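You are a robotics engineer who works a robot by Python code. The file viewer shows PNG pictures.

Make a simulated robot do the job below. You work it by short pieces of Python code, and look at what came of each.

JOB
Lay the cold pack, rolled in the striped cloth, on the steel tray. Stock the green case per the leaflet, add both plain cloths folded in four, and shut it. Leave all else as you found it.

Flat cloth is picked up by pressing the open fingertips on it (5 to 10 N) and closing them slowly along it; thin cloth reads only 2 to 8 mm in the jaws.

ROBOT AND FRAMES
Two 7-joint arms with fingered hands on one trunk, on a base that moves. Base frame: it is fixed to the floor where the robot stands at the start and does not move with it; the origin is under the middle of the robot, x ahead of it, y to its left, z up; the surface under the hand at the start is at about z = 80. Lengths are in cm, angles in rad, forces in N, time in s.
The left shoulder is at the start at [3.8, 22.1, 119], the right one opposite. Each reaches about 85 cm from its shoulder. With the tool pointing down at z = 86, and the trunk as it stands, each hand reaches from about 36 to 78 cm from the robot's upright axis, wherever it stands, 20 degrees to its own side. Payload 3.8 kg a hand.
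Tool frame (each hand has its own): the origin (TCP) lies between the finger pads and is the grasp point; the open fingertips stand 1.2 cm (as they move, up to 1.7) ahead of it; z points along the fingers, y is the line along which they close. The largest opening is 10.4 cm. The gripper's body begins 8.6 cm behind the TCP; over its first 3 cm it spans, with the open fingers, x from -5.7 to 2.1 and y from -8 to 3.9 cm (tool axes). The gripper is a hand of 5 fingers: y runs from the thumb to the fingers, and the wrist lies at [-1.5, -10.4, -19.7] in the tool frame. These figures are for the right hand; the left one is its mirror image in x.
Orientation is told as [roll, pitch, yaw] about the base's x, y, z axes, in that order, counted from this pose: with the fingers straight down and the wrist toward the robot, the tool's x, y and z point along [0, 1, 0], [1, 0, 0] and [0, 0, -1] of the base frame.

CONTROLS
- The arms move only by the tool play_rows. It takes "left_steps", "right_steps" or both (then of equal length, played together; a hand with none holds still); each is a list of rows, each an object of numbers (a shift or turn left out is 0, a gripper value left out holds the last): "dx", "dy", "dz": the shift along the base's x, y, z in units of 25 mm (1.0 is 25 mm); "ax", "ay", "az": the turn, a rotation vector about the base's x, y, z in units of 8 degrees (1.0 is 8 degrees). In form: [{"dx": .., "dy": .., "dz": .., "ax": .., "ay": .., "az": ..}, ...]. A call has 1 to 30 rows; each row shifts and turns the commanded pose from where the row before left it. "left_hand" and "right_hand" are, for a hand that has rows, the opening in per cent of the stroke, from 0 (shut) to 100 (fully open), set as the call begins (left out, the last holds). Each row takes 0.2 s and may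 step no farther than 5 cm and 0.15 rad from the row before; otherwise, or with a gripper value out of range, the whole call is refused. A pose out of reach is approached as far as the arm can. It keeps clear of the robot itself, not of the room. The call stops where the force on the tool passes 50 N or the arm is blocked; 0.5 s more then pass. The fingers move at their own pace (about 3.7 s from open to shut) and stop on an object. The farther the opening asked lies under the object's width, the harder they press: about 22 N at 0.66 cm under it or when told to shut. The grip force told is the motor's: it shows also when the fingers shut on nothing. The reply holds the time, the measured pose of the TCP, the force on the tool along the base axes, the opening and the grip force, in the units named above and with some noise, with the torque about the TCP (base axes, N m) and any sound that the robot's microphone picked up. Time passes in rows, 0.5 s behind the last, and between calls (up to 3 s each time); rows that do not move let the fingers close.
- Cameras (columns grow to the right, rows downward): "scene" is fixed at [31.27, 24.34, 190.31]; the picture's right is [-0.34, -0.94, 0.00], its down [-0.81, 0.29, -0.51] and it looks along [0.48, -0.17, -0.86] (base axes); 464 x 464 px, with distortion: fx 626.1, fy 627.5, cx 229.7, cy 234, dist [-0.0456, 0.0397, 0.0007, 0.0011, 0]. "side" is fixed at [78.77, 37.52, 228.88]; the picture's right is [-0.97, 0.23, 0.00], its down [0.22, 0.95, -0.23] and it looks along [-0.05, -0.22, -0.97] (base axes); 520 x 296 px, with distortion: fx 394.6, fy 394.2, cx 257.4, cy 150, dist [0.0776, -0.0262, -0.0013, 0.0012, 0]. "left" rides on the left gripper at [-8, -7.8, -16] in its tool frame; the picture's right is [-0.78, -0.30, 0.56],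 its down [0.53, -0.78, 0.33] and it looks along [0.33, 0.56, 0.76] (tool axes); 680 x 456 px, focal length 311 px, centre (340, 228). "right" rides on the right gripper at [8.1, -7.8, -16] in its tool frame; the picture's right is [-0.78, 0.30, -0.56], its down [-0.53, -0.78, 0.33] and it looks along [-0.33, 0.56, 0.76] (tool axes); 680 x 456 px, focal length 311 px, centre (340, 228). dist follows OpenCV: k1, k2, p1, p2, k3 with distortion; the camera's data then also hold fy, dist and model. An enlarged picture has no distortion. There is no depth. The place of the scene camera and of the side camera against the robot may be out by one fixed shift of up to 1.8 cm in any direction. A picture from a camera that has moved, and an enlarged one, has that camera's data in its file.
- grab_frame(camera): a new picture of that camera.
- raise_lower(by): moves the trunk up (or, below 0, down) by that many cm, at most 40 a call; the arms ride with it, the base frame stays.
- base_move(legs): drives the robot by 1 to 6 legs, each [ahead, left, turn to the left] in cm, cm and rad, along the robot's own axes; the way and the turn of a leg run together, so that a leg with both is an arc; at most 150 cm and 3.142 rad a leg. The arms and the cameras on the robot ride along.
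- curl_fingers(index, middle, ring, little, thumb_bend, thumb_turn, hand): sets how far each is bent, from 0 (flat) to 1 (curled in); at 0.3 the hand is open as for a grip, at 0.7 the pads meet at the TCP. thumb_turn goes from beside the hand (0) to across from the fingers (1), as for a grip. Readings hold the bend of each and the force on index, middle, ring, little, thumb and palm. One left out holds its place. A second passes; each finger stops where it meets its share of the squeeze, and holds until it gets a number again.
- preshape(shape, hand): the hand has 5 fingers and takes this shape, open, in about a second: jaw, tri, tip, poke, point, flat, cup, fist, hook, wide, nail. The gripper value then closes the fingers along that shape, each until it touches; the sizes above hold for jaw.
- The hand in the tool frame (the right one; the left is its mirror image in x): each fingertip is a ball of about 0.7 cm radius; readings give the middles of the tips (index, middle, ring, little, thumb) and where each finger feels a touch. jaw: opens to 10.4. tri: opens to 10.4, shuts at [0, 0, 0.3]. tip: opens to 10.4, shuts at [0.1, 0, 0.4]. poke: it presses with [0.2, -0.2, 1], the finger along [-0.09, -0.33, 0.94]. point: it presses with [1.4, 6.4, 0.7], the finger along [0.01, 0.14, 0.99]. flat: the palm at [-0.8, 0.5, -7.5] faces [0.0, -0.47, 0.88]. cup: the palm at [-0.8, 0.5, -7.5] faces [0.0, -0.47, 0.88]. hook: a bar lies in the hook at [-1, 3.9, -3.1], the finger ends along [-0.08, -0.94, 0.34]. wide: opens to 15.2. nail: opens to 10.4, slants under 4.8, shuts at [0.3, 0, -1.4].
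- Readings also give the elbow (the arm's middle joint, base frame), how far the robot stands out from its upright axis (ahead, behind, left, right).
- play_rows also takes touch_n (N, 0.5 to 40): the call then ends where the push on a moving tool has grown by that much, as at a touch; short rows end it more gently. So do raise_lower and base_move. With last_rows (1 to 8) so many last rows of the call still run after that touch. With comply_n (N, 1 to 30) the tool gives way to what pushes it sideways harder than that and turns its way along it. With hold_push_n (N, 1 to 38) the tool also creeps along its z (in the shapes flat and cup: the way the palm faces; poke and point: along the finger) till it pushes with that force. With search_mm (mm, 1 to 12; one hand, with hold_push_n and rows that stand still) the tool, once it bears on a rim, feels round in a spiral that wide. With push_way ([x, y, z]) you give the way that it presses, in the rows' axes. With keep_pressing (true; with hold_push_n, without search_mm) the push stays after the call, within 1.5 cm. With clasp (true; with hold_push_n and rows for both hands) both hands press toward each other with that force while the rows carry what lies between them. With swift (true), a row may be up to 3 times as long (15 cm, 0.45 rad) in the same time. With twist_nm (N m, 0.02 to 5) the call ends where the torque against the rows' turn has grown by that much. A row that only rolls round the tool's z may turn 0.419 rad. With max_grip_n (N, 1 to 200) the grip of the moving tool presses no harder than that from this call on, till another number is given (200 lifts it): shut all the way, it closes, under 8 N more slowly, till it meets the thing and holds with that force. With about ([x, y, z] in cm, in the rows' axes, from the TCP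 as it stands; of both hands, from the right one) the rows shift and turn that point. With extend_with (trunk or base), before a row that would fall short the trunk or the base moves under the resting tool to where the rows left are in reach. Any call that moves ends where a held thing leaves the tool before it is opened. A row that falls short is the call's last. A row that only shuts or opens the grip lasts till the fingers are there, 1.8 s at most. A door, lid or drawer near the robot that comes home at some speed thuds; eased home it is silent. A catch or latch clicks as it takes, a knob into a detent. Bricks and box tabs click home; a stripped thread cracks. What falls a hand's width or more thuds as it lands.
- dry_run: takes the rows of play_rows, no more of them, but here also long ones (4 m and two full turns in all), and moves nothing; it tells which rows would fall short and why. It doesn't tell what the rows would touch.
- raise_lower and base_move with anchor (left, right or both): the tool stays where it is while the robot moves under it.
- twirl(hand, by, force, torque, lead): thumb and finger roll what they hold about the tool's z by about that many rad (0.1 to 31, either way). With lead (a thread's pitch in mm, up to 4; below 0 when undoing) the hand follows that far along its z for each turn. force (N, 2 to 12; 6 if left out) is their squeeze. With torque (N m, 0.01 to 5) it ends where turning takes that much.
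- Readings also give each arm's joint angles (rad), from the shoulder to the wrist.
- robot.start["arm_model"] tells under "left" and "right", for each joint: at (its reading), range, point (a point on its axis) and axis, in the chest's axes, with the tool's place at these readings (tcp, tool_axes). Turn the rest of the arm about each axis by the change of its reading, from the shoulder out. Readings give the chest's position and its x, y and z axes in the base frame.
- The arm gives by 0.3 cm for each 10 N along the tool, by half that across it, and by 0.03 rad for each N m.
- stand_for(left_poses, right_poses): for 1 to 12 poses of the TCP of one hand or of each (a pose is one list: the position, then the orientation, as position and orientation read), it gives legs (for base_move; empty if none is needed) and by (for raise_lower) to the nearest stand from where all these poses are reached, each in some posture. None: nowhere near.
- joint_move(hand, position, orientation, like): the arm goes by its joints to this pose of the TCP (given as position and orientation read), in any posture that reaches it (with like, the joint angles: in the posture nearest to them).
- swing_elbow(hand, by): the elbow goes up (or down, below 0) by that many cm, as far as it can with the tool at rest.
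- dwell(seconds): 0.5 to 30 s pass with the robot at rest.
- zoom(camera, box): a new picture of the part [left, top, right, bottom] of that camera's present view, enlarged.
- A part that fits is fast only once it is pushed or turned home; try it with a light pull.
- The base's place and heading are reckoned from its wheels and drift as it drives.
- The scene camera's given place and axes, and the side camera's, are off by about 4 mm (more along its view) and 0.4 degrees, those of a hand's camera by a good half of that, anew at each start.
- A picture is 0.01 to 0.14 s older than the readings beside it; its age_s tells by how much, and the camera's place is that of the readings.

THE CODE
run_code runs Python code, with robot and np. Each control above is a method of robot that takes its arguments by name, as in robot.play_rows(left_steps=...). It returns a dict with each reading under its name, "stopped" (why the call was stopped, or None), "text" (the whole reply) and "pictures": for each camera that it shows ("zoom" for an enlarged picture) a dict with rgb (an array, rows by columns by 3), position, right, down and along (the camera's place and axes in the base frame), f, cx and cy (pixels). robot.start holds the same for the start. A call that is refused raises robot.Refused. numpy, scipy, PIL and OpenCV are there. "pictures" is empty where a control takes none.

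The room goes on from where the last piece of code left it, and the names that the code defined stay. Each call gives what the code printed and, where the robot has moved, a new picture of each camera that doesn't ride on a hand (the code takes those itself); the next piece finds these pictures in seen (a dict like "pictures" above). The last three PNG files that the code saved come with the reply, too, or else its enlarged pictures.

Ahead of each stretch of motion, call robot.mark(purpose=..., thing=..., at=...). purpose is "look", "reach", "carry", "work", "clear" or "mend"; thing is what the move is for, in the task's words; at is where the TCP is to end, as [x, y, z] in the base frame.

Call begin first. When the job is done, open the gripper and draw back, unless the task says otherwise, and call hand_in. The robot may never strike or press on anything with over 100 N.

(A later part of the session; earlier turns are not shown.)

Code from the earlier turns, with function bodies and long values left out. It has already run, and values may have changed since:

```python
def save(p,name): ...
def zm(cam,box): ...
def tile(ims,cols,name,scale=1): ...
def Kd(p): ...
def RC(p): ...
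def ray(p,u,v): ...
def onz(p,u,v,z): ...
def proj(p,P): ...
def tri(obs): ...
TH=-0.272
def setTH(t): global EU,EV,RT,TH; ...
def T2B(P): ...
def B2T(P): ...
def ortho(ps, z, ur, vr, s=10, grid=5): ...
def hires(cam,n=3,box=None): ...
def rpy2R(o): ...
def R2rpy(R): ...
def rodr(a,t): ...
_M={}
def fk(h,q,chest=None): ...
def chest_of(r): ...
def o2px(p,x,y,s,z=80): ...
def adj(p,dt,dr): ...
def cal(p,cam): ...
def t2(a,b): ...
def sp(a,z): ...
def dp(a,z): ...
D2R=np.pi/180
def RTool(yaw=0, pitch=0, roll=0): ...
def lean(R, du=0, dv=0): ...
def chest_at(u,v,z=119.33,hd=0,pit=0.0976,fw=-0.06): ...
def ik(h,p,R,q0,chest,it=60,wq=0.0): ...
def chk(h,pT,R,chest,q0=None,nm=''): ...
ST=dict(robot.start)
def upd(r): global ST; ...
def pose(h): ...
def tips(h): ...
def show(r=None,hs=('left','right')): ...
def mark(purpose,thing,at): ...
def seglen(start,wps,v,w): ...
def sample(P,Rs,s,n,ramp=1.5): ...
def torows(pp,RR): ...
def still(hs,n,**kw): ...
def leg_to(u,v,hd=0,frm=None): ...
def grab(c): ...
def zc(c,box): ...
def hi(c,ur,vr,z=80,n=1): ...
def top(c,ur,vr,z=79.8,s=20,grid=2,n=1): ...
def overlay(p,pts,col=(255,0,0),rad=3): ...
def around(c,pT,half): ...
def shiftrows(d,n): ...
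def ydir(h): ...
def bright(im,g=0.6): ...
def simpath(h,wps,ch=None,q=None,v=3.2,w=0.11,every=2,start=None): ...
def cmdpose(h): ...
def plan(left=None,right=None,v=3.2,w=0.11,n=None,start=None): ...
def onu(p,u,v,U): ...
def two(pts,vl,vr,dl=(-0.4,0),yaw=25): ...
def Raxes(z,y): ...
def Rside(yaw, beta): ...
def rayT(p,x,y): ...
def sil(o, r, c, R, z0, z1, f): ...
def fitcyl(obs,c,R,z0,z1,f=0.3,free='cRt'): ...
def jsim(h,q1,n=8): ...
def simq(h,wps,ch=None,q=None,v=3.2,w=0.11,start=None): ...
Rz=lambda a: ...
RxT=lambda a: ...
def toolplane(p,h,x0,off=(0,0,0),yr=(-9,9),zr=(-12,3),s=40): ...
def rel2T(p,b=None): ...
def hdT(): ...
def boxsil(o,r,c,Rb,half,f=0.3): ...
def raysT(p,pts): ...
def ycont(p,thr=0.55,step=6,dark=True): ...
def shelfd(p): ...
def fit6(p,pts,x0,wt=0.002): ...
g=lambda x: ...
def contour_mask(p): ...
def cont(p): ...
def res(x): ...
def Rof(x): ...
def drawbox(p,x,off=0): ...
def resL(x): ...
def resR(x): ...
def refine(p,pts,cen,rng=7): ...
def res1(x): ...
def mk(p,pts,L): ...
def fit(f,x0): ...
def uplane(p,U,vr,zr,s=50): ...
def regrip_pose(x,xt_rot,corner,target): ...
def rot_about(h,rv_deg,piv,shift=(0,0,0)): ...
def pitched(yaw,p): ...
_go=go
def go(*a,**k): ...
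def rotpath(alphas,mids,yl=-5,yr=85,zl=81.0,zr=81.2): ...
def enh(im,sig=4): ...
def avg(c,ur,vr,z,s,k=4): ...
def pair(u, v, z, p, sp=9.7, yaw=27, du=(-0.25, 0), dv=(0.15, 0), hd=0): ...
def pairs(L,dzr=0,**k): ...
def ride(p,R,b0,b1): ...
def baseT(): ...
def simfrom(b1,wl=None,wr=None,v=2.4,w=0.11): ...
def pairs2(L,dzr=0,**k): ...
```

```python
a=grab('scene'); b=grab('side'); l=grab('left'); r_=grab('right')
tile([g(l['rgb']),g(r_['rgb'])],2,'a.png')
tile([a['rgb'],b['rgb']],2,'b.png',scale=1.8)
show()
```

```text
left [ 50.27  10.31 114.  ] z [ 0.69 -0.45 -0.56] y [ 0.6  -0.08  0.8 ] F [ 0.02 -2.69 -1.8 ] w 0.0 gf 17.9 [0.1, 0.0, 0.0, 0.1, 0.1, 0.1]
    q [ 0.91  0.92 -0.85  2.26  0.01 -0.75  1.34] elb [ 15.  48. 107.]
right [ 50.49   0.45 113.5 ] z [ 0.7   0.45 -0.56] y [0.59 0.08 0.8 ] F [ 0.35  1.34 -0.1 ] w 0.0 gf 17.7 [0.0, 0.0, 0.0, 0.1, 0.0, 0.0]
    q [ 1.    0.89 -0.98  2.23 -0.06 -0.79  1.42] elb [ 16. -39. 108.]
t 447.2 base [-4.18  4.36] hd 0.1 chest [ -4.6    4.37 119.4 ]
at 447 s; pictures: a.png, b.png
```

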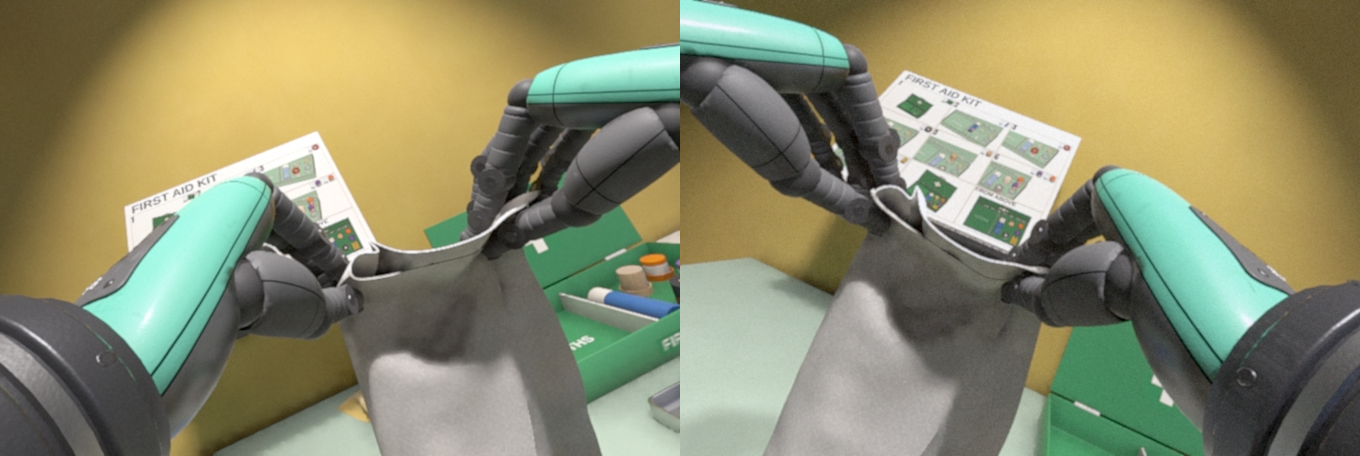

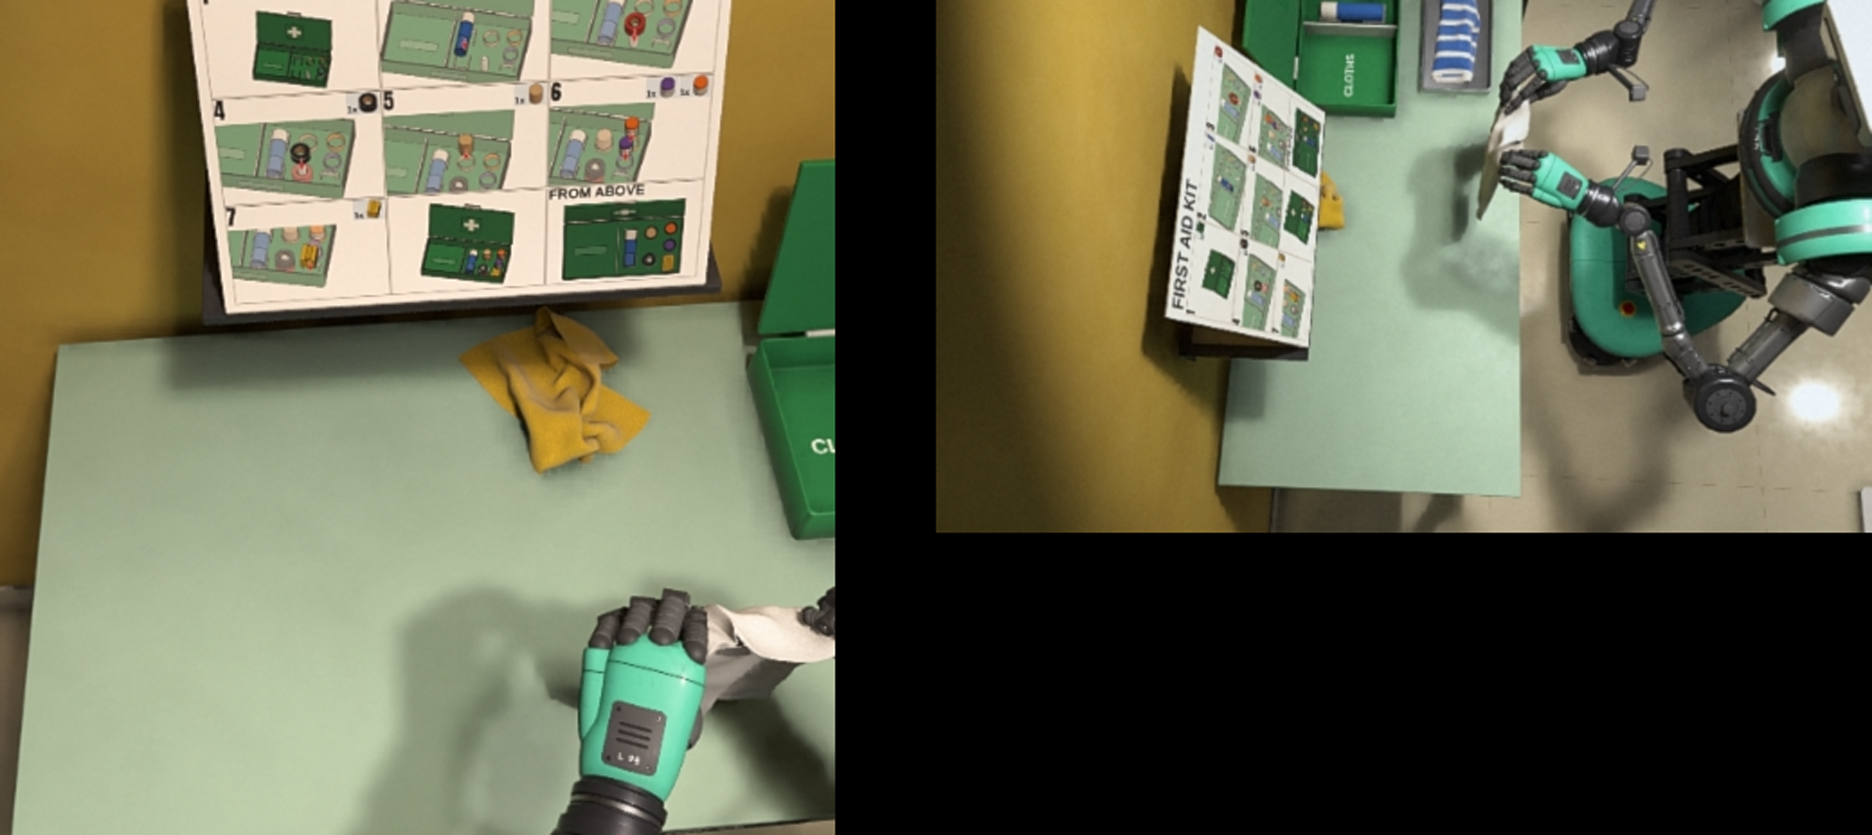

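```python
P=lambda d:(46.0+d,7.0)
L=[(*P(19),110.5,52,0),(*P(21.5),105,50,0),(*P(13),93.5,45,0),(*P(4.5),85.3,41,0),(*P(0),82.5,40,0)]
wl,wr=pairs2(L,sp=9.8,dzr=-0.2)
for h,w_ in(('left',wl),('right',wr)):
    Q,E,dq,PP=simq(h,w_,v=2.4); rg=_M[h][5]; mg=np.minimum(Q-rg[:,0],rg[:,1]-Q).min(0)
    print(h,Q[-1].round(2),E,dq,mg.round(2),'j6',Q[:,5].min(),Q[:,5].max(),PP[-1][5].round(1),PP[-1][3].round())
go(wl,wr,v=2.4,dry=True)
```

```text
left [ 0.01  0.55 -0.52  1.89 -0.57 -0.21  1.31] 7.3771207933494295e-06 0.11009044720350536 [1.17 0.95 1.62 0.26 2.29 1.25 1.66] j6 -0.754 -0.2120744707039329 [27.4 23.  89. ] [-0. 41. 93.]
right [ 0.18  0.54 -0.76  1.84 -0.82 -0.38  1.6 ] 1.8805892506584738e-05 0.11577421837567758 [1.33 0.88 1.53 0.28 2.05 1.22 1.4 ] j6 -0.789 -0.3437637224422442 [27.6 -8.9 88.8] [  4. -31.  93.]
24 rows; ['every row is in reach']
at 447 s; pictures: scene, side
```

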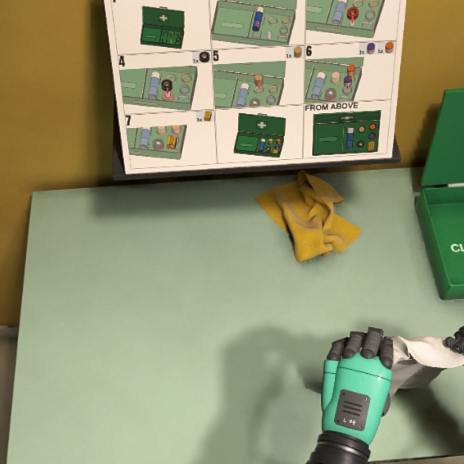

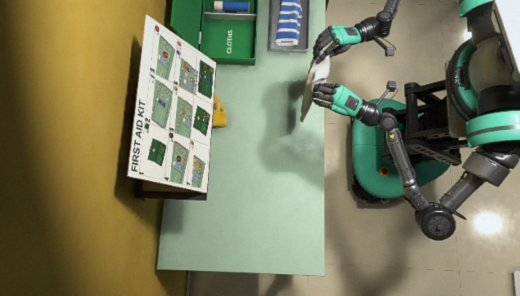

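```python
mark('mend','white cloth',[46,7,82.5])
r=go(wl,wr,v=2.4)
l=grab('left'); r_=grab('right')
tile([g(l['rgb']),g(r_['rgb'])],2,'a.png')
tile([top('scene',(40,82),(-10,26),s=16,grid=2),top('side',(40,82),(-10,26),s=16,grid=2)],2,'b.png')
```

```text
> left joints allow a turn about the tool's z of: [5.061, -1.047]
  > right joints allow a turn about the tool's z of: [1.396, -5.236]
  > stops so far: 1
left [45.75 12.03 82.51] z [ 0.56 -0.45 -0.7 ] y [ 0.75 -0.08  0.65] F [ 0.3 -2.2 -1.4] w 0.0 gf 17.4 [0.1, 0.0, 0.1, 0.0, 0.0, 0.1]
    q [ 0.02  0.55 -0.52  1.89 -0.56 -0.21  1.31] elb [-0. 41. 93.]
right [46.05  2.08 82.3 ] z [ 0.56  0.44 -0.7 ] y [0.76 0.07 0.65] F [0.16 1.29 0.3 ] w 0.0 gf 18.0 [0.0, 0.0, 0.0, 0.1, 0.1, 0.0]
    q [ 0.2   0.56 -0.78  1.84 -0.82 -0.4   1.63] elb [  4. -31.  93.]
t 453.1 base [-4.18  4.36] hd 0.1 chest [ -4.61   4.37 119.4 ]
at 453 s; pictures: scene, side, a.png, b.png
```

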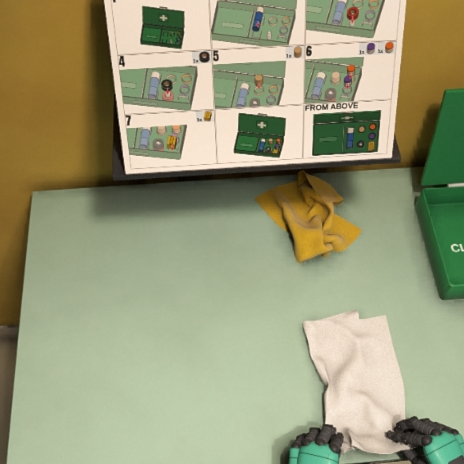

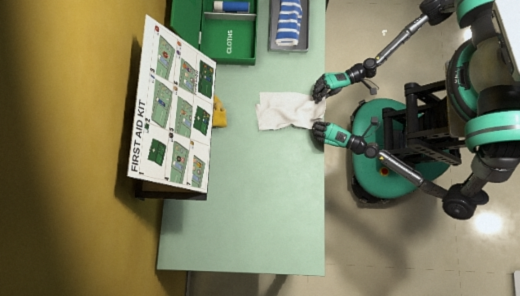

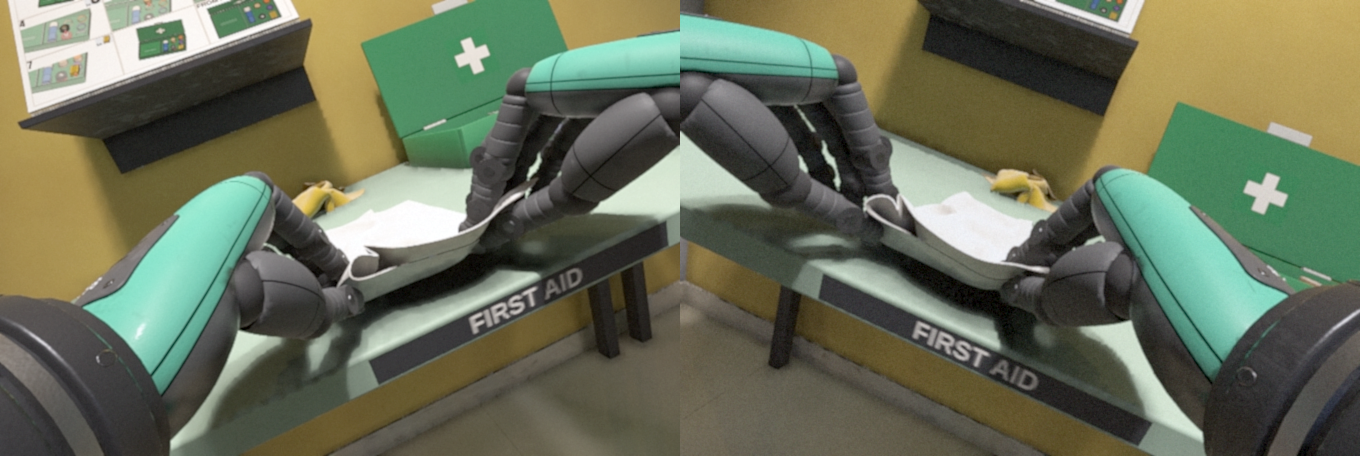

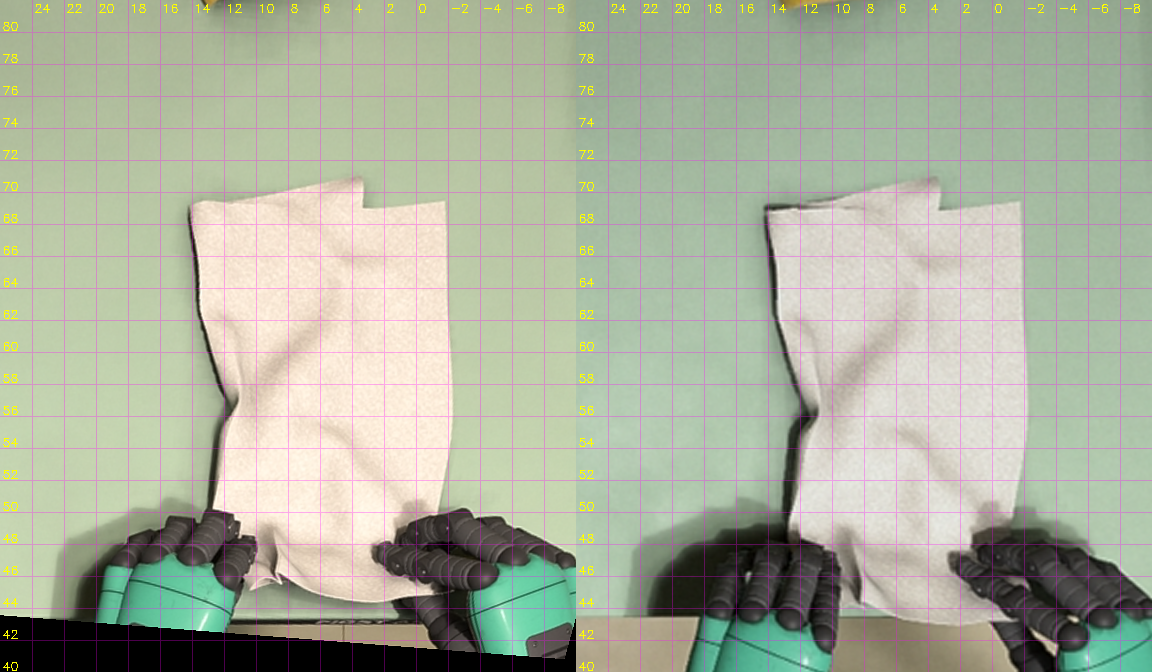

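```python
mark('clear','white cloth',[40,7,86])
r=upd(robot.play_rows(left_steps=shiftrows([-0.6,0,0.3],5),right_steps=shiftrows([-0.6,0,0.3],5),left_hand=26,right_hand=26)); show(r)
wl,wr=pairs([(41.8,7,83.8,40),(39.5,7,86.5,38)],sp=12.5,dzr=-0.2)
r=go(wl,wr,v=1.8)
l=grab('left'); r_=grab('right')
tile([g(l['rgb']),g(r_['rgb'])],2,'a.png')
tile([top('scene',(38,76),(-10,22),s=20,grid=2),top('side',(38,76),(-10,22),s=20,grid=2)],2,'b.png')
```

```text
> left joints allow a turn about the tool's z of: [5.061, -1.047]
  > right joints allow a turn about the tool's z of: [1.396, -5.236]
  > stops so far: 1
left [45.18 12.08 82.8 ] z [ 0.56 -0.45 -0.7 ] y [ 0.75 -0.08  0.65] F [ 0.09 -0.7  -1.2 ] w 2.81 gf 0.0 [0.0, 0.0, 0.0, 0.0, 0.0, 0.0]
    q [-0.01  0.56 -0.52  1.92 -0.56 -0.22  1.31] elb [-1. 41. 93.]
right [45.48  1.99 82.6 ] z [ 0.56  0.44 -0.7 ] y [0.76 0.07 0.65] F [ 0.18 -0.26  0.  ] w 2.86 gf 0.0 [0.0, 0.0, 0.1, 0.1, 0.0, 0.1]
    q [ 0.18  0.57 -0.78  1.87 -0.81 -0.41  1.62] elb [  4. -32.  94.]
t 454.7 base [-4.18  4.36] hd 0.1 chest [ -4.62   4.38 119.4 ]
  > left joints allow a turn about the tool's z of: [5.236, -1.222]
  > right joints allow a turn about the tool's z of: [1.396, -5.411]
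  > stops so far: 1
left [39.16 13.38 86.51] z [ 0.54 -0.44 -0.72] y [ 0.77 -0.08  0.63] F [ 0.01 -1.14 -1.4 ] w 2.81 gf 0.0 [0.1, 0.0, 0.1, 0.0, 0.1, 0.1]
    q [-0.19  0.73 -0.46  2.21 -0.53 -0.35  1.34] elb [-4. 45. 97.]
right [39.46  0.72 86.29] z [ 0.54  0.45 -0.72] y [0.77 0.08 0.63] F [ 0.07  0.12 -0.2 ] w 2.86 gf 0.0 [0.0, 0.0, 0.0, 0.1, 0.0, 0.1]
    q [ 0.06  0.73 -0.77  2.16 -0.71 -0.54  1.55] elb [  1. -36.  96.]
t 456.2 base [-4.18  4.36] hd 0.1 chest [ -4.61   4.37 119.4 ]
at 456 s; pictures: scene, side, a.png, b.png
```

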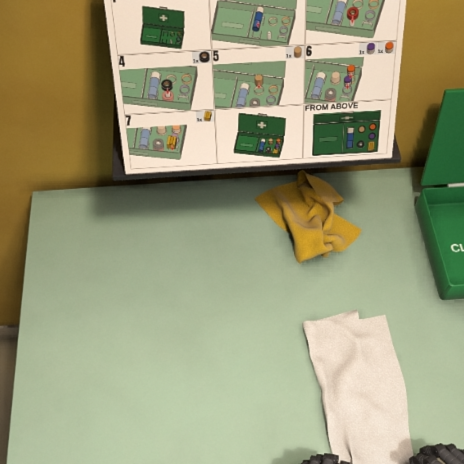

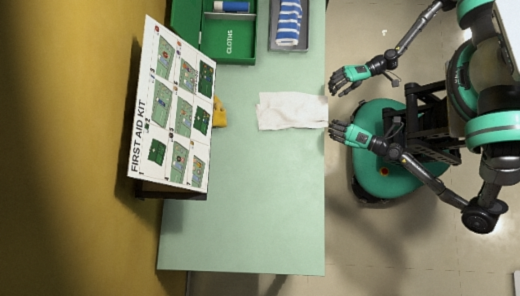

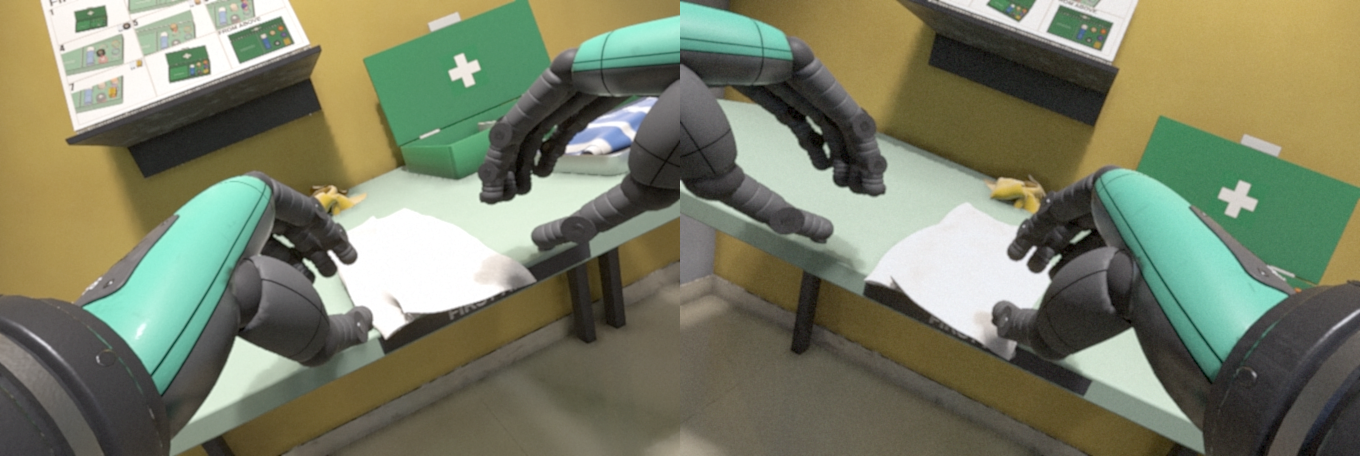

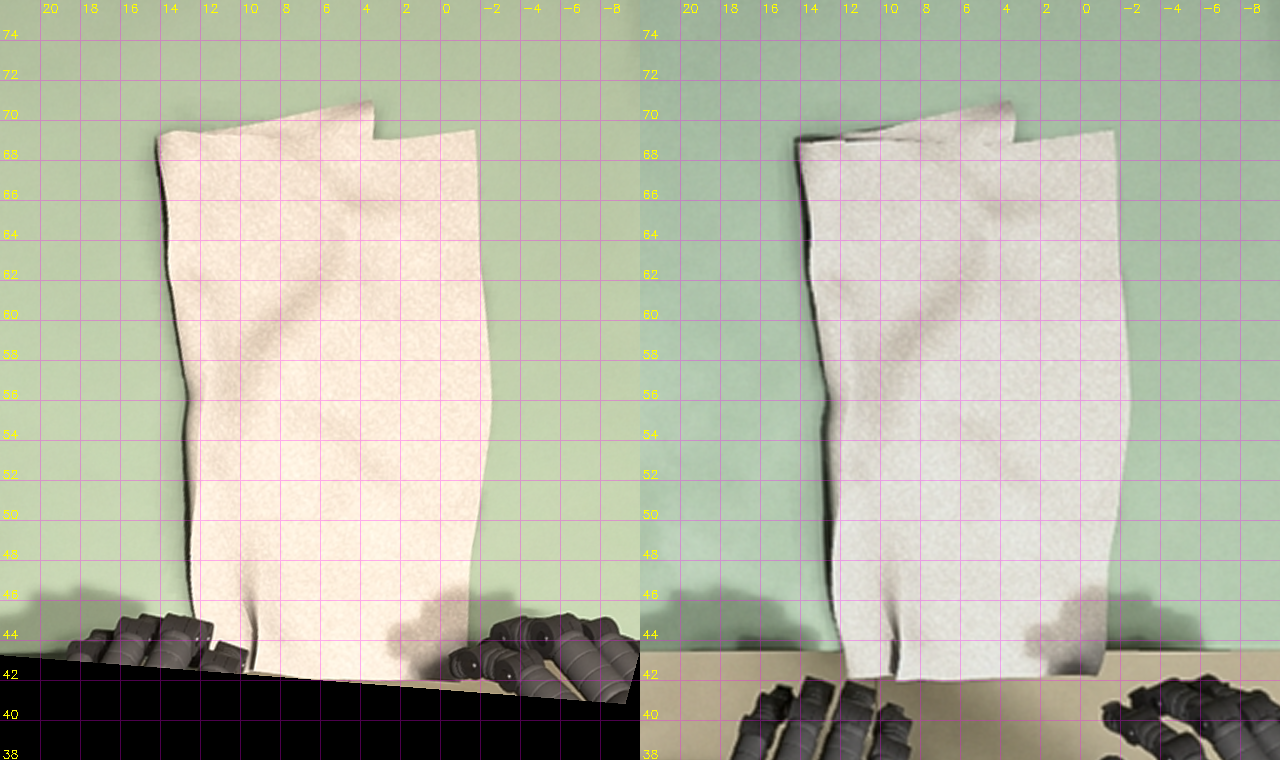

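```python
def simp(h,w_,v=3.2,start=None,q=None,ch=None):
    Q,E,dq,PP=simq(h,w_,v=v,start=start,q=q,ch=ch); rg=_M[h][5]; mg=np.minimum(Q-rg[:,0],rg[:,1]-Q).min(0)
    print(h,'n',len(Q),'end',Q[-1].round(2),'E %.2f dq %.2f'%(E,dq),'mg',mg.round(2),'j6 %.2f..%.2f'%(Q[:,5].min(),Q[:,5].max()),'wr',PP[-1][5].round(1),'elb',PP[-1][3].round()); return Q,PP
wl1=[([47,10,90.5],RTool(-8,18)),([55.6,5.6,86],RTool(0,0)),([56,5.5,81.9],RTool(0,0))]
wl2=[([56,5.5,81.1],RTool(0)),([56,5.4,81.1],RTool(-28)),([53.5,5.2,81.1],RTool(-60)),([50.3,5.1,81.1],RTool(-78)),([47.3,5,81.1],RTool(-90))]
for yw in (12,20,27):
    wl3=[([46.5,7,87],RTool(-75,5)),([40,14,90],RTool(-12,40)),([35.5,16.5,85],RTool(-8,72)),([34.5,17,79.9],RTool(-yw,80)),([41,17,80],RTool(-yw,80))]
    simp('left',wl1+wl2+wl3)
    simp('right',[([35.5,-4,84.5],RTool(yw+3,62)),([34.5,-6.7,79.9],RTool(yw,80)),([41,-6.7,80],RTool(yw,80))])
```

```text
left n 49 end [-0.23 -0.24  0.15  1.43 -0.55  1.01  0.35] E 0.00 dq 0.29 mg [0.55 0.09 1.66 0.19 1.55 0.65 1.66] j6 -1.36..1.07 wr [20.5 22.9 73.1] elb [-7. 20. 91.]
right n 12 end [ 0.04  0.5  -0.83  1.43 -2.29 -1.12  2.65] E 0.00 dq 0.33 mg [0.88 0.9  1.72 0.35 0.55 0.82 0.36] j6 -1.19..-0.47 wr [ 20.5 -12.6  73.1] elb [ -0. -30.  92.]
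left n 50 end [-0.2  -0.13  0.11  1.42 -0.57  1.03  0.47] E 0.00 dq 0.30 mg [0.54 0.09 1.66 0.18 1.54 0.65 1.66] j6 -1.36..1.08 wr [21.6 25.7 73.1] elb [-6. 23. 90.]
right n 12 end [ 0.08  0.56 -0.85  1.41 -2.37 -1.09  2.81] E 0.00 dq 0.41 mg [0.89 0.96 1.71 0.35 0.48 0.86 0.2 ] j6 -1.15..-0.37 wr [ 21.6 -15.4  73.1] elb [  1. -31.  93.]
left n 51 end [-0.17 -0.03  0.08  1.38 -0.57  1.06  0.57] E 0.00 dq 0.30 mg [0.54 0.09 1.66 0.18 1.54 0.65 1.66] j6 -1.36..1.11 wr [22.8 28.  73.1] elb [-5. 26. 90.]
right n 12 end [ 0.13  0.61 -0.89  1.39 -2.44 -1.09  2.95] E 0.00 dq 0.52 mg [0.88 1.01 1.68 0.35 0.42 0.86 0.05] j6 -1.14..-0.26 wr [ 22.8 -17.7  73.1] elb [  2. -33.  94.]
at 456 s; pictures: none, as the robot has not moved
```

```python
def jf(u0,v,sp,yaw,L): return pairs([(u0+a,v,z,p) for a,z,p in L],sp=sp,yaw=yaw)
for yw in (8,15):
  for mid in ([([46.5,7,87],RTool(-75,5)),([40,14,90],RTool(-12,40)),([35.5,16.5,85],RTool(-8,72))],
              [([46.5,7,87],RTool(-75,5)),([41,14,90],RTool(0,25)),([36,16.5,86],RTool(8,60))]):
    wl3=mid+[([34.5,17,79.9],RTool(-yw,80)),([41,17,80],RTool(-yw,80))]
    a,b=pairs([(41.5,5,84,78),(45,5,97,62),(45,5,110,52),(47,5,107,50),(52,5,102,48),(59,5,97,45),(64,5,93,42),(60,5,91.5,40),(54,5,87,40),(50,5,82.5,40)],sp=24,yaw=yw)
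    Q,PP=simp('left',wl1+wl2+wl3+a)
    print(Q[38::4].round(2))
  Q,PP=simp('right',[([35.5,-4,84.5],RTool(yw+3,62)),([34.5,-6.7,79.9],RTool(yw,80)),([41,-6.7,80],RTool(yw,80))]+b)
  print(Q[::4].round(2))
print(_M['left'][5])
```

```text
left n 73 end [-0.03  0.27 -0.32  1.87 -0.47 -0.4   0.79] E 0.01 dq 0.30 mg [0.54 0.07 1.66 0.   1.54 0.65 1.66] j6 -1.36..1.09 wr [29.4 21.6 90.6] elb [-1. 33. 91.]
[[-0.19  0.43 -0.37  2.32 -0.2  -0.64  0.45]
 [-0.59 -0.1  -0.14  2.17 -0.73  0.21  0.56]
 [-0.42 -0.32  0.15  1.55 -0.54  1.09  0.29]
 [-0.36 -0.3   0.07  1.8  -0.64  0.69  0.43]
 [-0.24  0.21 -0.24  2.3  -0.67 -0.3   0.78]
 [ 0.18  0.45 -0.32  2.5  -0.19 -0.97  0.64]
 [ 0.28  0.39 -0.37  2.07 -0.2  -0.73  0.68]
 [ 0.5   0.3  -0.43  1.59 -0.16 -0.55  0.68]
 [ 0.09  0.31 -0.36  1.87 -0.36 -0.5   0.76]]
left n 76 end [ 0.12  0.55 -0.59  1.87 -0.69 -0.56  1.31] E 0.00 dq 0.30 mg [0.94 0.55 1.6  0.   0.72 0.65 0.46] j6 -1.36..-0.35 wr [29.4 21.6 90.6] elb [ 2. 40. 93.]
[[ 0.21  0.57 -0.63  2.29 -0.15 -1.18  0.75]
 [-0.09  0.56 -0.71  2.3  -0.91 -1.04  1.2 ]
 [-0.19  0.6  -0.83  1.98 -1.77 -1.09  1.96]
 [ 0.02  0.6  -0.96  1.52 -2.15 -1.27  2.51]
 [ 0.    0.71 -0.78  1.91 -1.83 -0.91  2.23]
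 [ 0.07  0.77 -0.53  2.38 -0.79 -0.78  1.34]
 [ 0.36  0.79 -0.53  2.41 -0.26 -0.99  1.07]
 [ 0.5   0.63 -0.63  1.96 -0.28 -0.75  1.08]
 [ 0.55  0.55 -0.68  1.72 -0.26 -0.65  1.08]
 [ 0.15  0.56 -0.6   1.88 -0.64 -0.58  1.28]]
right n 36 end [ 0.06  0.39 -0.48  1.86 -0.64 -0.5   1.09] E 0.00 dq 0.43 mg [0.89 0.78 1.72 0.02 0.59 0.79 0.45] j6 -1.22..-0.43 wr [ 29.6 -11.4  90.6] elb [  1. -28.  91.]
[[ 0.06  0.74 -0.77  2.16 -0.71 -0.54  1.55]
 [-0.26  0.6  -0.65  2.11 -1.62 -0.58  1.95]
 [-0.14  0.56 -0.84  1.62 -2.24 -1.16  2.48]
 [-0.02  0.54 -0.76  1.66 -2.16 -1.    2.45]
 [-0.16  0.41 -0.4   2.2  -1.27 -0.43  1.49]
 [ 0.28  0.6  -0.45  2.5  -0.29 -1.02  0.86]
 [ 0.34  0.54 -0.5   2.16 -0.29 -0.83  0.9 ]
 [ 0.57  0.39 -0.57  1.62 -0.25 -0.6   0.9 ]
 [ 0.28  0.44 -0.53  1.83 -0.4  -0.61  0.98]]
left n 73 end [ 0.03  0.45 -0.4   1.85 -0.41 -0.33  0.98] E 0.00 dq 0.30 mg [0.54 0.09 1.66 0.01 1.54 0.65 1.66] j6 -1.36..1.09 wr [29.9 24.1 90.2] elb [ 0. 38. 92.]
[[-0.19  0.43 -0.37  2.32 -0.2  -0.64  0.46]
 [-0.59 -0.11 -0.14  2.17 -0.73  0.22  0.56]
 [-0.4  -0.22  0.13  1.55 -0.55  1.09  0.39]
 [-0.34 -0.17  0.05  1.79 -0.64  0.7   0.56]
 [-0.2   0.4  -0.23  2.28 -0.65 -0.26  1.  ]
 [ 0.22  0.76 -0.32  2.49 -0.08 -0.86  0.93]
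 [ 0.35  0.63 -0.46  2.06 -0.11 -0.63  0.92]
 [ 0.59  0.49 -0.59  1.57 -0.04 -0.44  0.87]
 [ 0.16  0.51 -0.46  1.85 -0.29 -0.42  0.96]]
left n 77 end [ 0.15  0.64 -0.6   1.85 -0.66 -0.43  1.43] E 0.00 dq 0.32 mg [0.94 0.55 1.57 0.01 0.67 0.65 0.33] j6 -1.36..-0.35 wr [29.9 24.1 90.2] elb [ 3. 43. 95.]
[[ 0.21  0.58 -0.63  2.29 -0.13 -1.17  0.74]
 [-0.08  0.56 -0.71  2.31 -0.88 -1.05  1.17]
 [-0.2   0.6  -0.81  2.01 -1.73 -1.07  1.92]
 [-0.    0.68 -1.    1.56 -2.19 -1.27  2.59]
 [ 0.07  0.75 -0.88  1.76 -2.02 -0.99  2.51]
 [ 0.03  0.86 -0.56  2.26 -1.09 -0.62  1.76]
 [ 0.42  1.04 -0.54  2.5  -0.17 -0.9   1.29]
 [ 0.51  0.82 -0.68  2.07 -0.24 -0.67  1.26]
 [ 0.71  0.61 -0.8   1.57 -0.17 -0.46  1.2 ]
 [ 0.29  0.68 -0.66  1.85 -0.49 -0.49  1.36]]
right n 35 end [ 0.1   0.52 -0.52  1.84 -0.57 -0.4   1.22] E 0.00 dq 0.53 mg [0.88 0.88 1.72 0.03 0.52 0.82 0.3 ] j6 -1.19..-0.32 wr [ 30.2 -14.   90.2] elb [  2. -31.  93.]
[[ 0.06  0.74 -0.77  2.16 -0.71 -0.54  1.55]
 [-0.27  0.65 -0.62  2.09 -1.77 -0.52  2.13]
 [-0.1   0.59 -0.85  1.55 -2.34 -1.19  2.64]
 [-0.03  0.63 -0.72  1.76 -2.16 -0.87  2.55]
 [-0.1   0.57 -0.39  2.26 -0.98 -0.42  1.43]
 [ 0.35  0.85 -0.47  2.48 -0.15 -0.91  1.09]
 [ 0.45  0.69 -0.6   2.05 -0.2  -0.67  1.09]
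 [ 0.66  0.52 -0.71  1.55 -0.13 -0.46  1.05]
 [ 0.24  0.57 -0.58  1.84 -0.42 -0.47  1.17]]
[[-1.15  2.97]
 [-0.4   2.57]
 [-2.57  2.57]
 [ 0.03  2.51]
 [-2.86  2.86]
 [-2.01  2.01]
 [-3.    3.  ]]
at 456 s; pictures: none, as the robot has not moved
```

```python
mark('mend','white cloth',[56,5.5,81.9])
wr1=[([36,-3,86],RTool(14,55)),([34.3,-6.7,81],RTool(10,80))]
go(wl1,wr1,v=2.6,dry=True)
r=go(wl1,wr1,v=2.6,left_hand=100,right_hand=66)
print(tips('left'))
tile([top('scene',(38,76),(-10,22),s=20,grid=2),top('side',(38,76),(-10,22),s=20,grid=2)],2,'b.png')
```

```text
12 rows; ["right hand would fall short: row 11, 12 (row 11: the arm would meet the robot's body; short by 1.5 cm and 0.087 rad; the last pose is in reach with the trunk moved by -10.0 cm; with extend_with the robot looks for a place from which the rows are in reach)"]
  > right hand out of reach, approached as far as the arm can: row 11 (row 11: the arm would meet the robot's body; short by 1.5 cm and 0.087 rad)
  > left joints allow a turn about the tool's z of: [1.571, -1.222]
  > right joints allow a turn about the tool's z of: [0.0, -2.618]
  > stops so far: 1
left [56.01  5.41 82.92] z [-0.01 -0.   -1.  ] y [ 1. -0. -0.] F [ 0.73 -0.   -0.1 ] w 9.89 gf 0.1 [0.0, 0.0, 0.1, 0.1, 0.0, 0.0]
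    q [ 0.85  0.13 -0.83  1.31  0.18 -1.29  0.78] elb [21. 28. 99.]
right [34.6  -5.79 82.85] z [ 0.94  0.18 -0.28] y [0.27 0.05 0.96] F [-0.15  0.17  0.  ] w 6.7 gf 0.1 [0.0, 0.0, 0.0, 0.1, 0.0, 0.0]
    q [-0.11  0.67 -0.9   1.79 -2.1  -1.09  2.37] elb [ -4. -34.  95.]
t 458.9 base [-4.18  4.36] hd 0.1 chest [ -4.61   4.38 119.38]
["right hand out of reach, approached as far as the arm can: row 11 (row 11: the arm would meet the robot's body; short by 1.5 cm and 0.087 rad)"]
Traceback (most recent call last):
  File "code163", line 4, in <module>
    r=go(wl1,wr1,v=2.6,left_hand=100,right_hand=66)
  File "code141", line 5, in go
    print([l for l in r['text'].split('\n') if 'out of reach' in l]); raise RuntimeError('fell short')
                                                                      ^^^^^^^^^^^^^^^^^^^^^^^^^^^^^^^^
RuntimeError: fell short
at 459 s; pictures: scene, side
```

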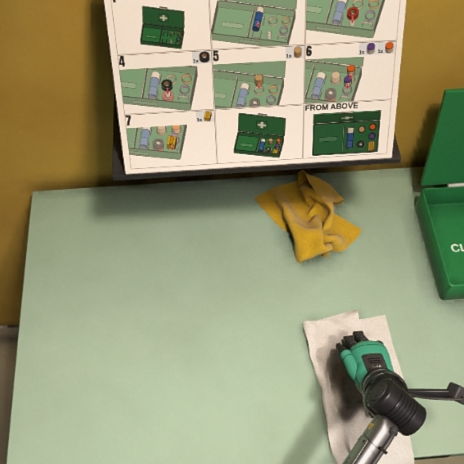

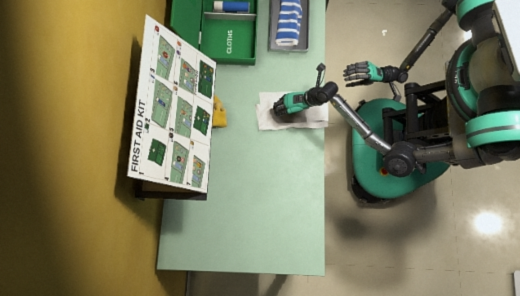

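```python
def ok(*a,**k):
    k={x:y for x,y in k.items() if x in('left','right','v','w','n')}
    r=_go(*a,dry=True,**k); return 'every row is in reach' in r['text']
def sgo(*a,**k):
    if not ok(*a,**k): raise RuntimeError('dry run falls short')
    return go(*a,**k)
print(tips('left'), tips('right'))
ok(left=[([56,5.5,81.5],RTool(0))]+wl2[1:],v=1.6,w=0.1)
for yw in (15,20,25):
    print(yw); ok(right=[([35.2,-6.7,79.9],RTool(yw,80)),([41.2,-6.7,80],RTool(yw,80))])
    ok(right=[([35.2,-6.7,79.9],RTool(yw,74)),([41.2,-6.7,80],RTool(yw,74))])
```

```text
[[61.73  4.78 82.64]
 [61.94  6.48 82.43]
 [61.98  8.16 82.93]
 [61.4   9.71 84.69]
 [50.1   5.43 82.79]] [[35.98 -4.89 86.65]
 [36.33 -6.66 86.68]
 [36.26 -8.34 86.73]
 [35.38 -9.96 87.21]
 [33.76 -5.91 78.84]]
18 rows; ['every row is in reach']
15
5 rows; ["right hand would fall short: row 1, 2 (row 1: the arm would meet the robot's body; short by 1.0 cm and 0.035 rad; another posture of the arm reaches the last pose; with extend_with the robot looks for a place from which the rows are in reach)"]
5 rows; ["right hand would fall short: row 1, 2 (row 1: the arm would meet the robot's body; short by 1.0 cm and 0.017 rad; another posture of the arm reaches the last pose; with extend_with the robot looks for a place from which the rows are in reach)"]
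20
5 rows; ["right hand would fall short: row 1, 2 (row 1: the arm would meet the robot's body; short by 0.8 cm and 0.035 rad; another posture of the arm reaches the last pose; with extend_with the robot looks for a place from which the rows are in reach)"]
5 rows; ["right hand would fall short: row 1, 2 (row 1: the arm would meet the robot's body; short by 0.8 cm and 0.035 rad; another posture of the arm reaches the last pose; with extend_with the robot looks for a place from which the rows are in reach)"]
25
6 rows; ["right hand would fall short: row 1, 2, 3 (row 1: the arm would meet the robot's body; short by 0.5 cm and 0.035 rad; another posture of the arm reaches the last pose; with extend_with the robot looks for a place from which the rows are in reach)"]
6 rows; ["right hand would fall short: row 1, 2 (row 1: the arm would meet the robot's body; short by 0.5 cm and 0.017 rad; another posture of the arm reaches the last pose; with extend_with the robot looks for a place from which the rows are in reach)"]
at 459 s; pictures: scene, side
```

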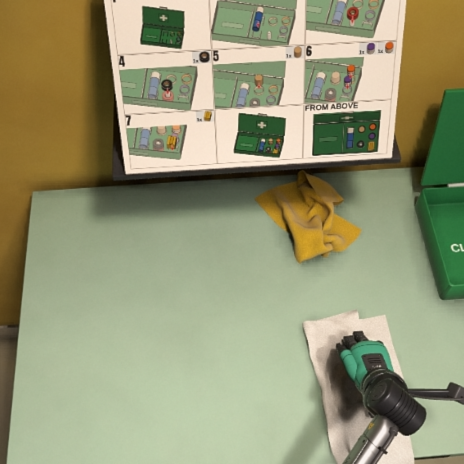

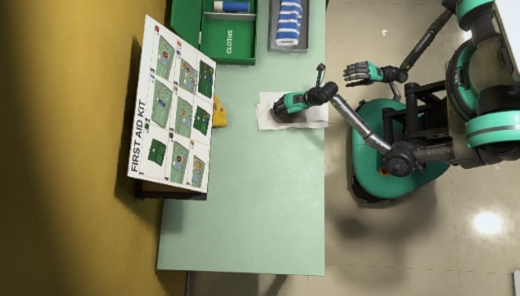

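```python
mark('mend','white cloth',[47.3,5,81.1])
r=upd(robot.play_rows(left_steps=shiftrows([0,0.1,-1.3],2)+[{'dx':0}]*3,hold_push_n=4)); show(r,['left'])
z0=cmdpose('left')[0][2]; print(z0)
if 2<B2T(ST['left_contact_force'])[2]<8:
    w2=[(np.r_[p[:2],z0],R) for p,R in wl2[1:]]
    r=go(left=w2,v=1.5,w=0.1,hold_push_n=4)
tile([top('scene',(36,66),(-14,24),s=20,grid=2),top('side',(36,66),(-14,24),s=20,grid=2)],2,'b.png')
l=grab('left'); r_=grab('right')
tile([g(l['rgb']),g(r_['rgb'])],2,'a.png')
```

```text
> left joints allow a turn about the tool's z of: [1.571, -1.047]
  > stops so far: 1
left [56.05  5.55 80.94] z [-0. -0. -1.] y [ 1. -0.  0.] F [ 0.12 -0.07  1.9 ] w 9.89 gf 0.1 [0.0, 0.1, 0.0, 0.1, 0.0, 0.0]
    q [ 0.83  0.13 -0.84  1.28  0.16 -1.23  0.79] elb [20. 28. 98.]
t 460.1 base [-4.18  4.36] hd 0.1 chest [ -4.63   4.37 119.38]
80.94
at 460 s; pictures: scene, side, b.png, a.png
```

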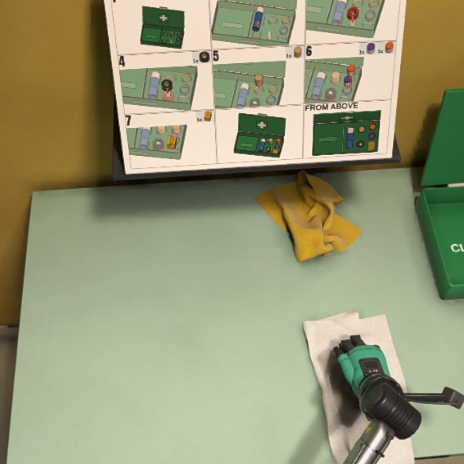

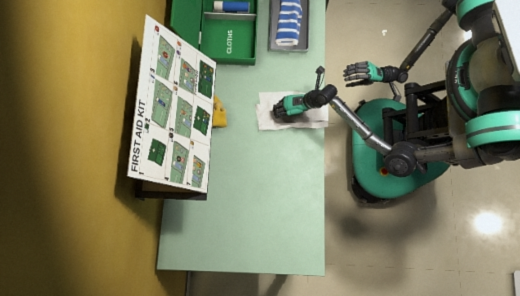

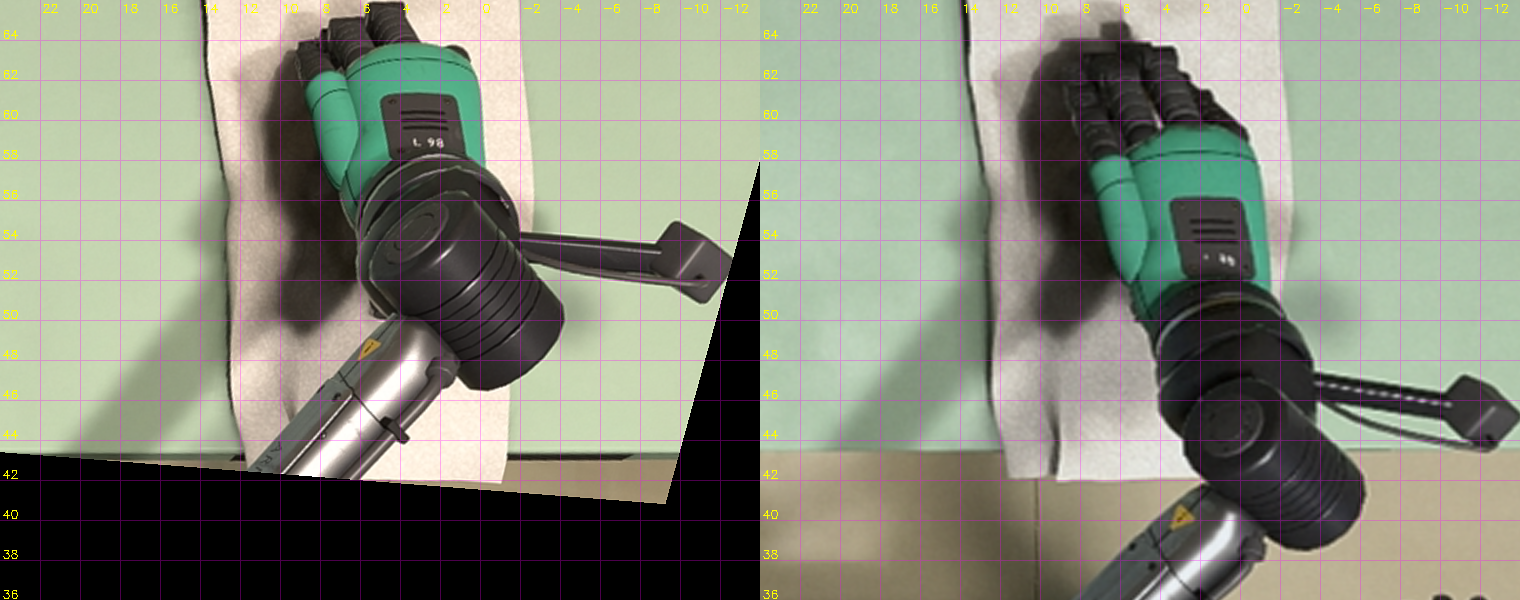

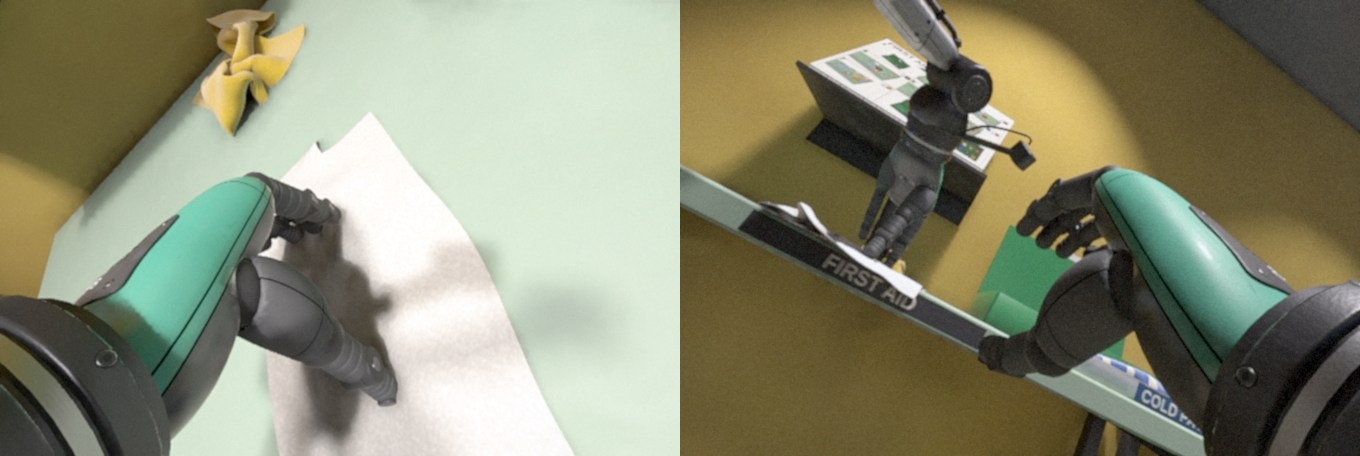

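```python
w2=[([56,5.5,z0],RTool(0,1.6))]+[([a,b,z0],RTool(y,1.6)) for a,b,y in((56,5.4,-28),(53.5,5.2,-60),(50.3,5.1,-78),(47.4,5,-90))]
out=plan(left=w2[1:],v=1.5,w=0.1,start={'left':(np.array(w2[0][0]),w2[0][1]),'right':pose('right')})['left']
rows0=torows(*plan(left=w2[:1],n=1)['left'])
rows=rows0+[{'dx':0}]*2+torows(*out); print(len(rows))
r=upd(robot.play_rows(left_steps=rows,hold_push_n=5)); show(r,['left'])
tile([top('scene',(36,66),(-14,24),s=20,grid=2),top('side',(36,66),(-14,24),s=20,grid=2)],2,'b.png')
l=grab('left'); r_=grab('right')
tile([g(l['rgb']),g(r_['rgb'])],2,'a.png')
```

```text
21
  > left joints allow a turn about the tool's z of: [0.873, -2.967]
  > stops so far: 1
left [47.44  4.97 80.89] z [ 0.01 -0.02 -1.  ] y [-0.   -1.    0.02] F [ 1.44 -1.05  7.  ] w 9.83 gf 0.1 [0.1, 0.1, 0.1, 0.0, 0.1, 0.0]
    q [ 0.89  0.32 -0.87  1.24  1.32 -1.24 -1.02] elb [ 21.  34. 101.]
t 464.8 base [-4.18  4.36] hd 0.1 chest [ -4.67   4.36 119.38]
at 465 s; pictures: scene, side, b.png, a.png
```

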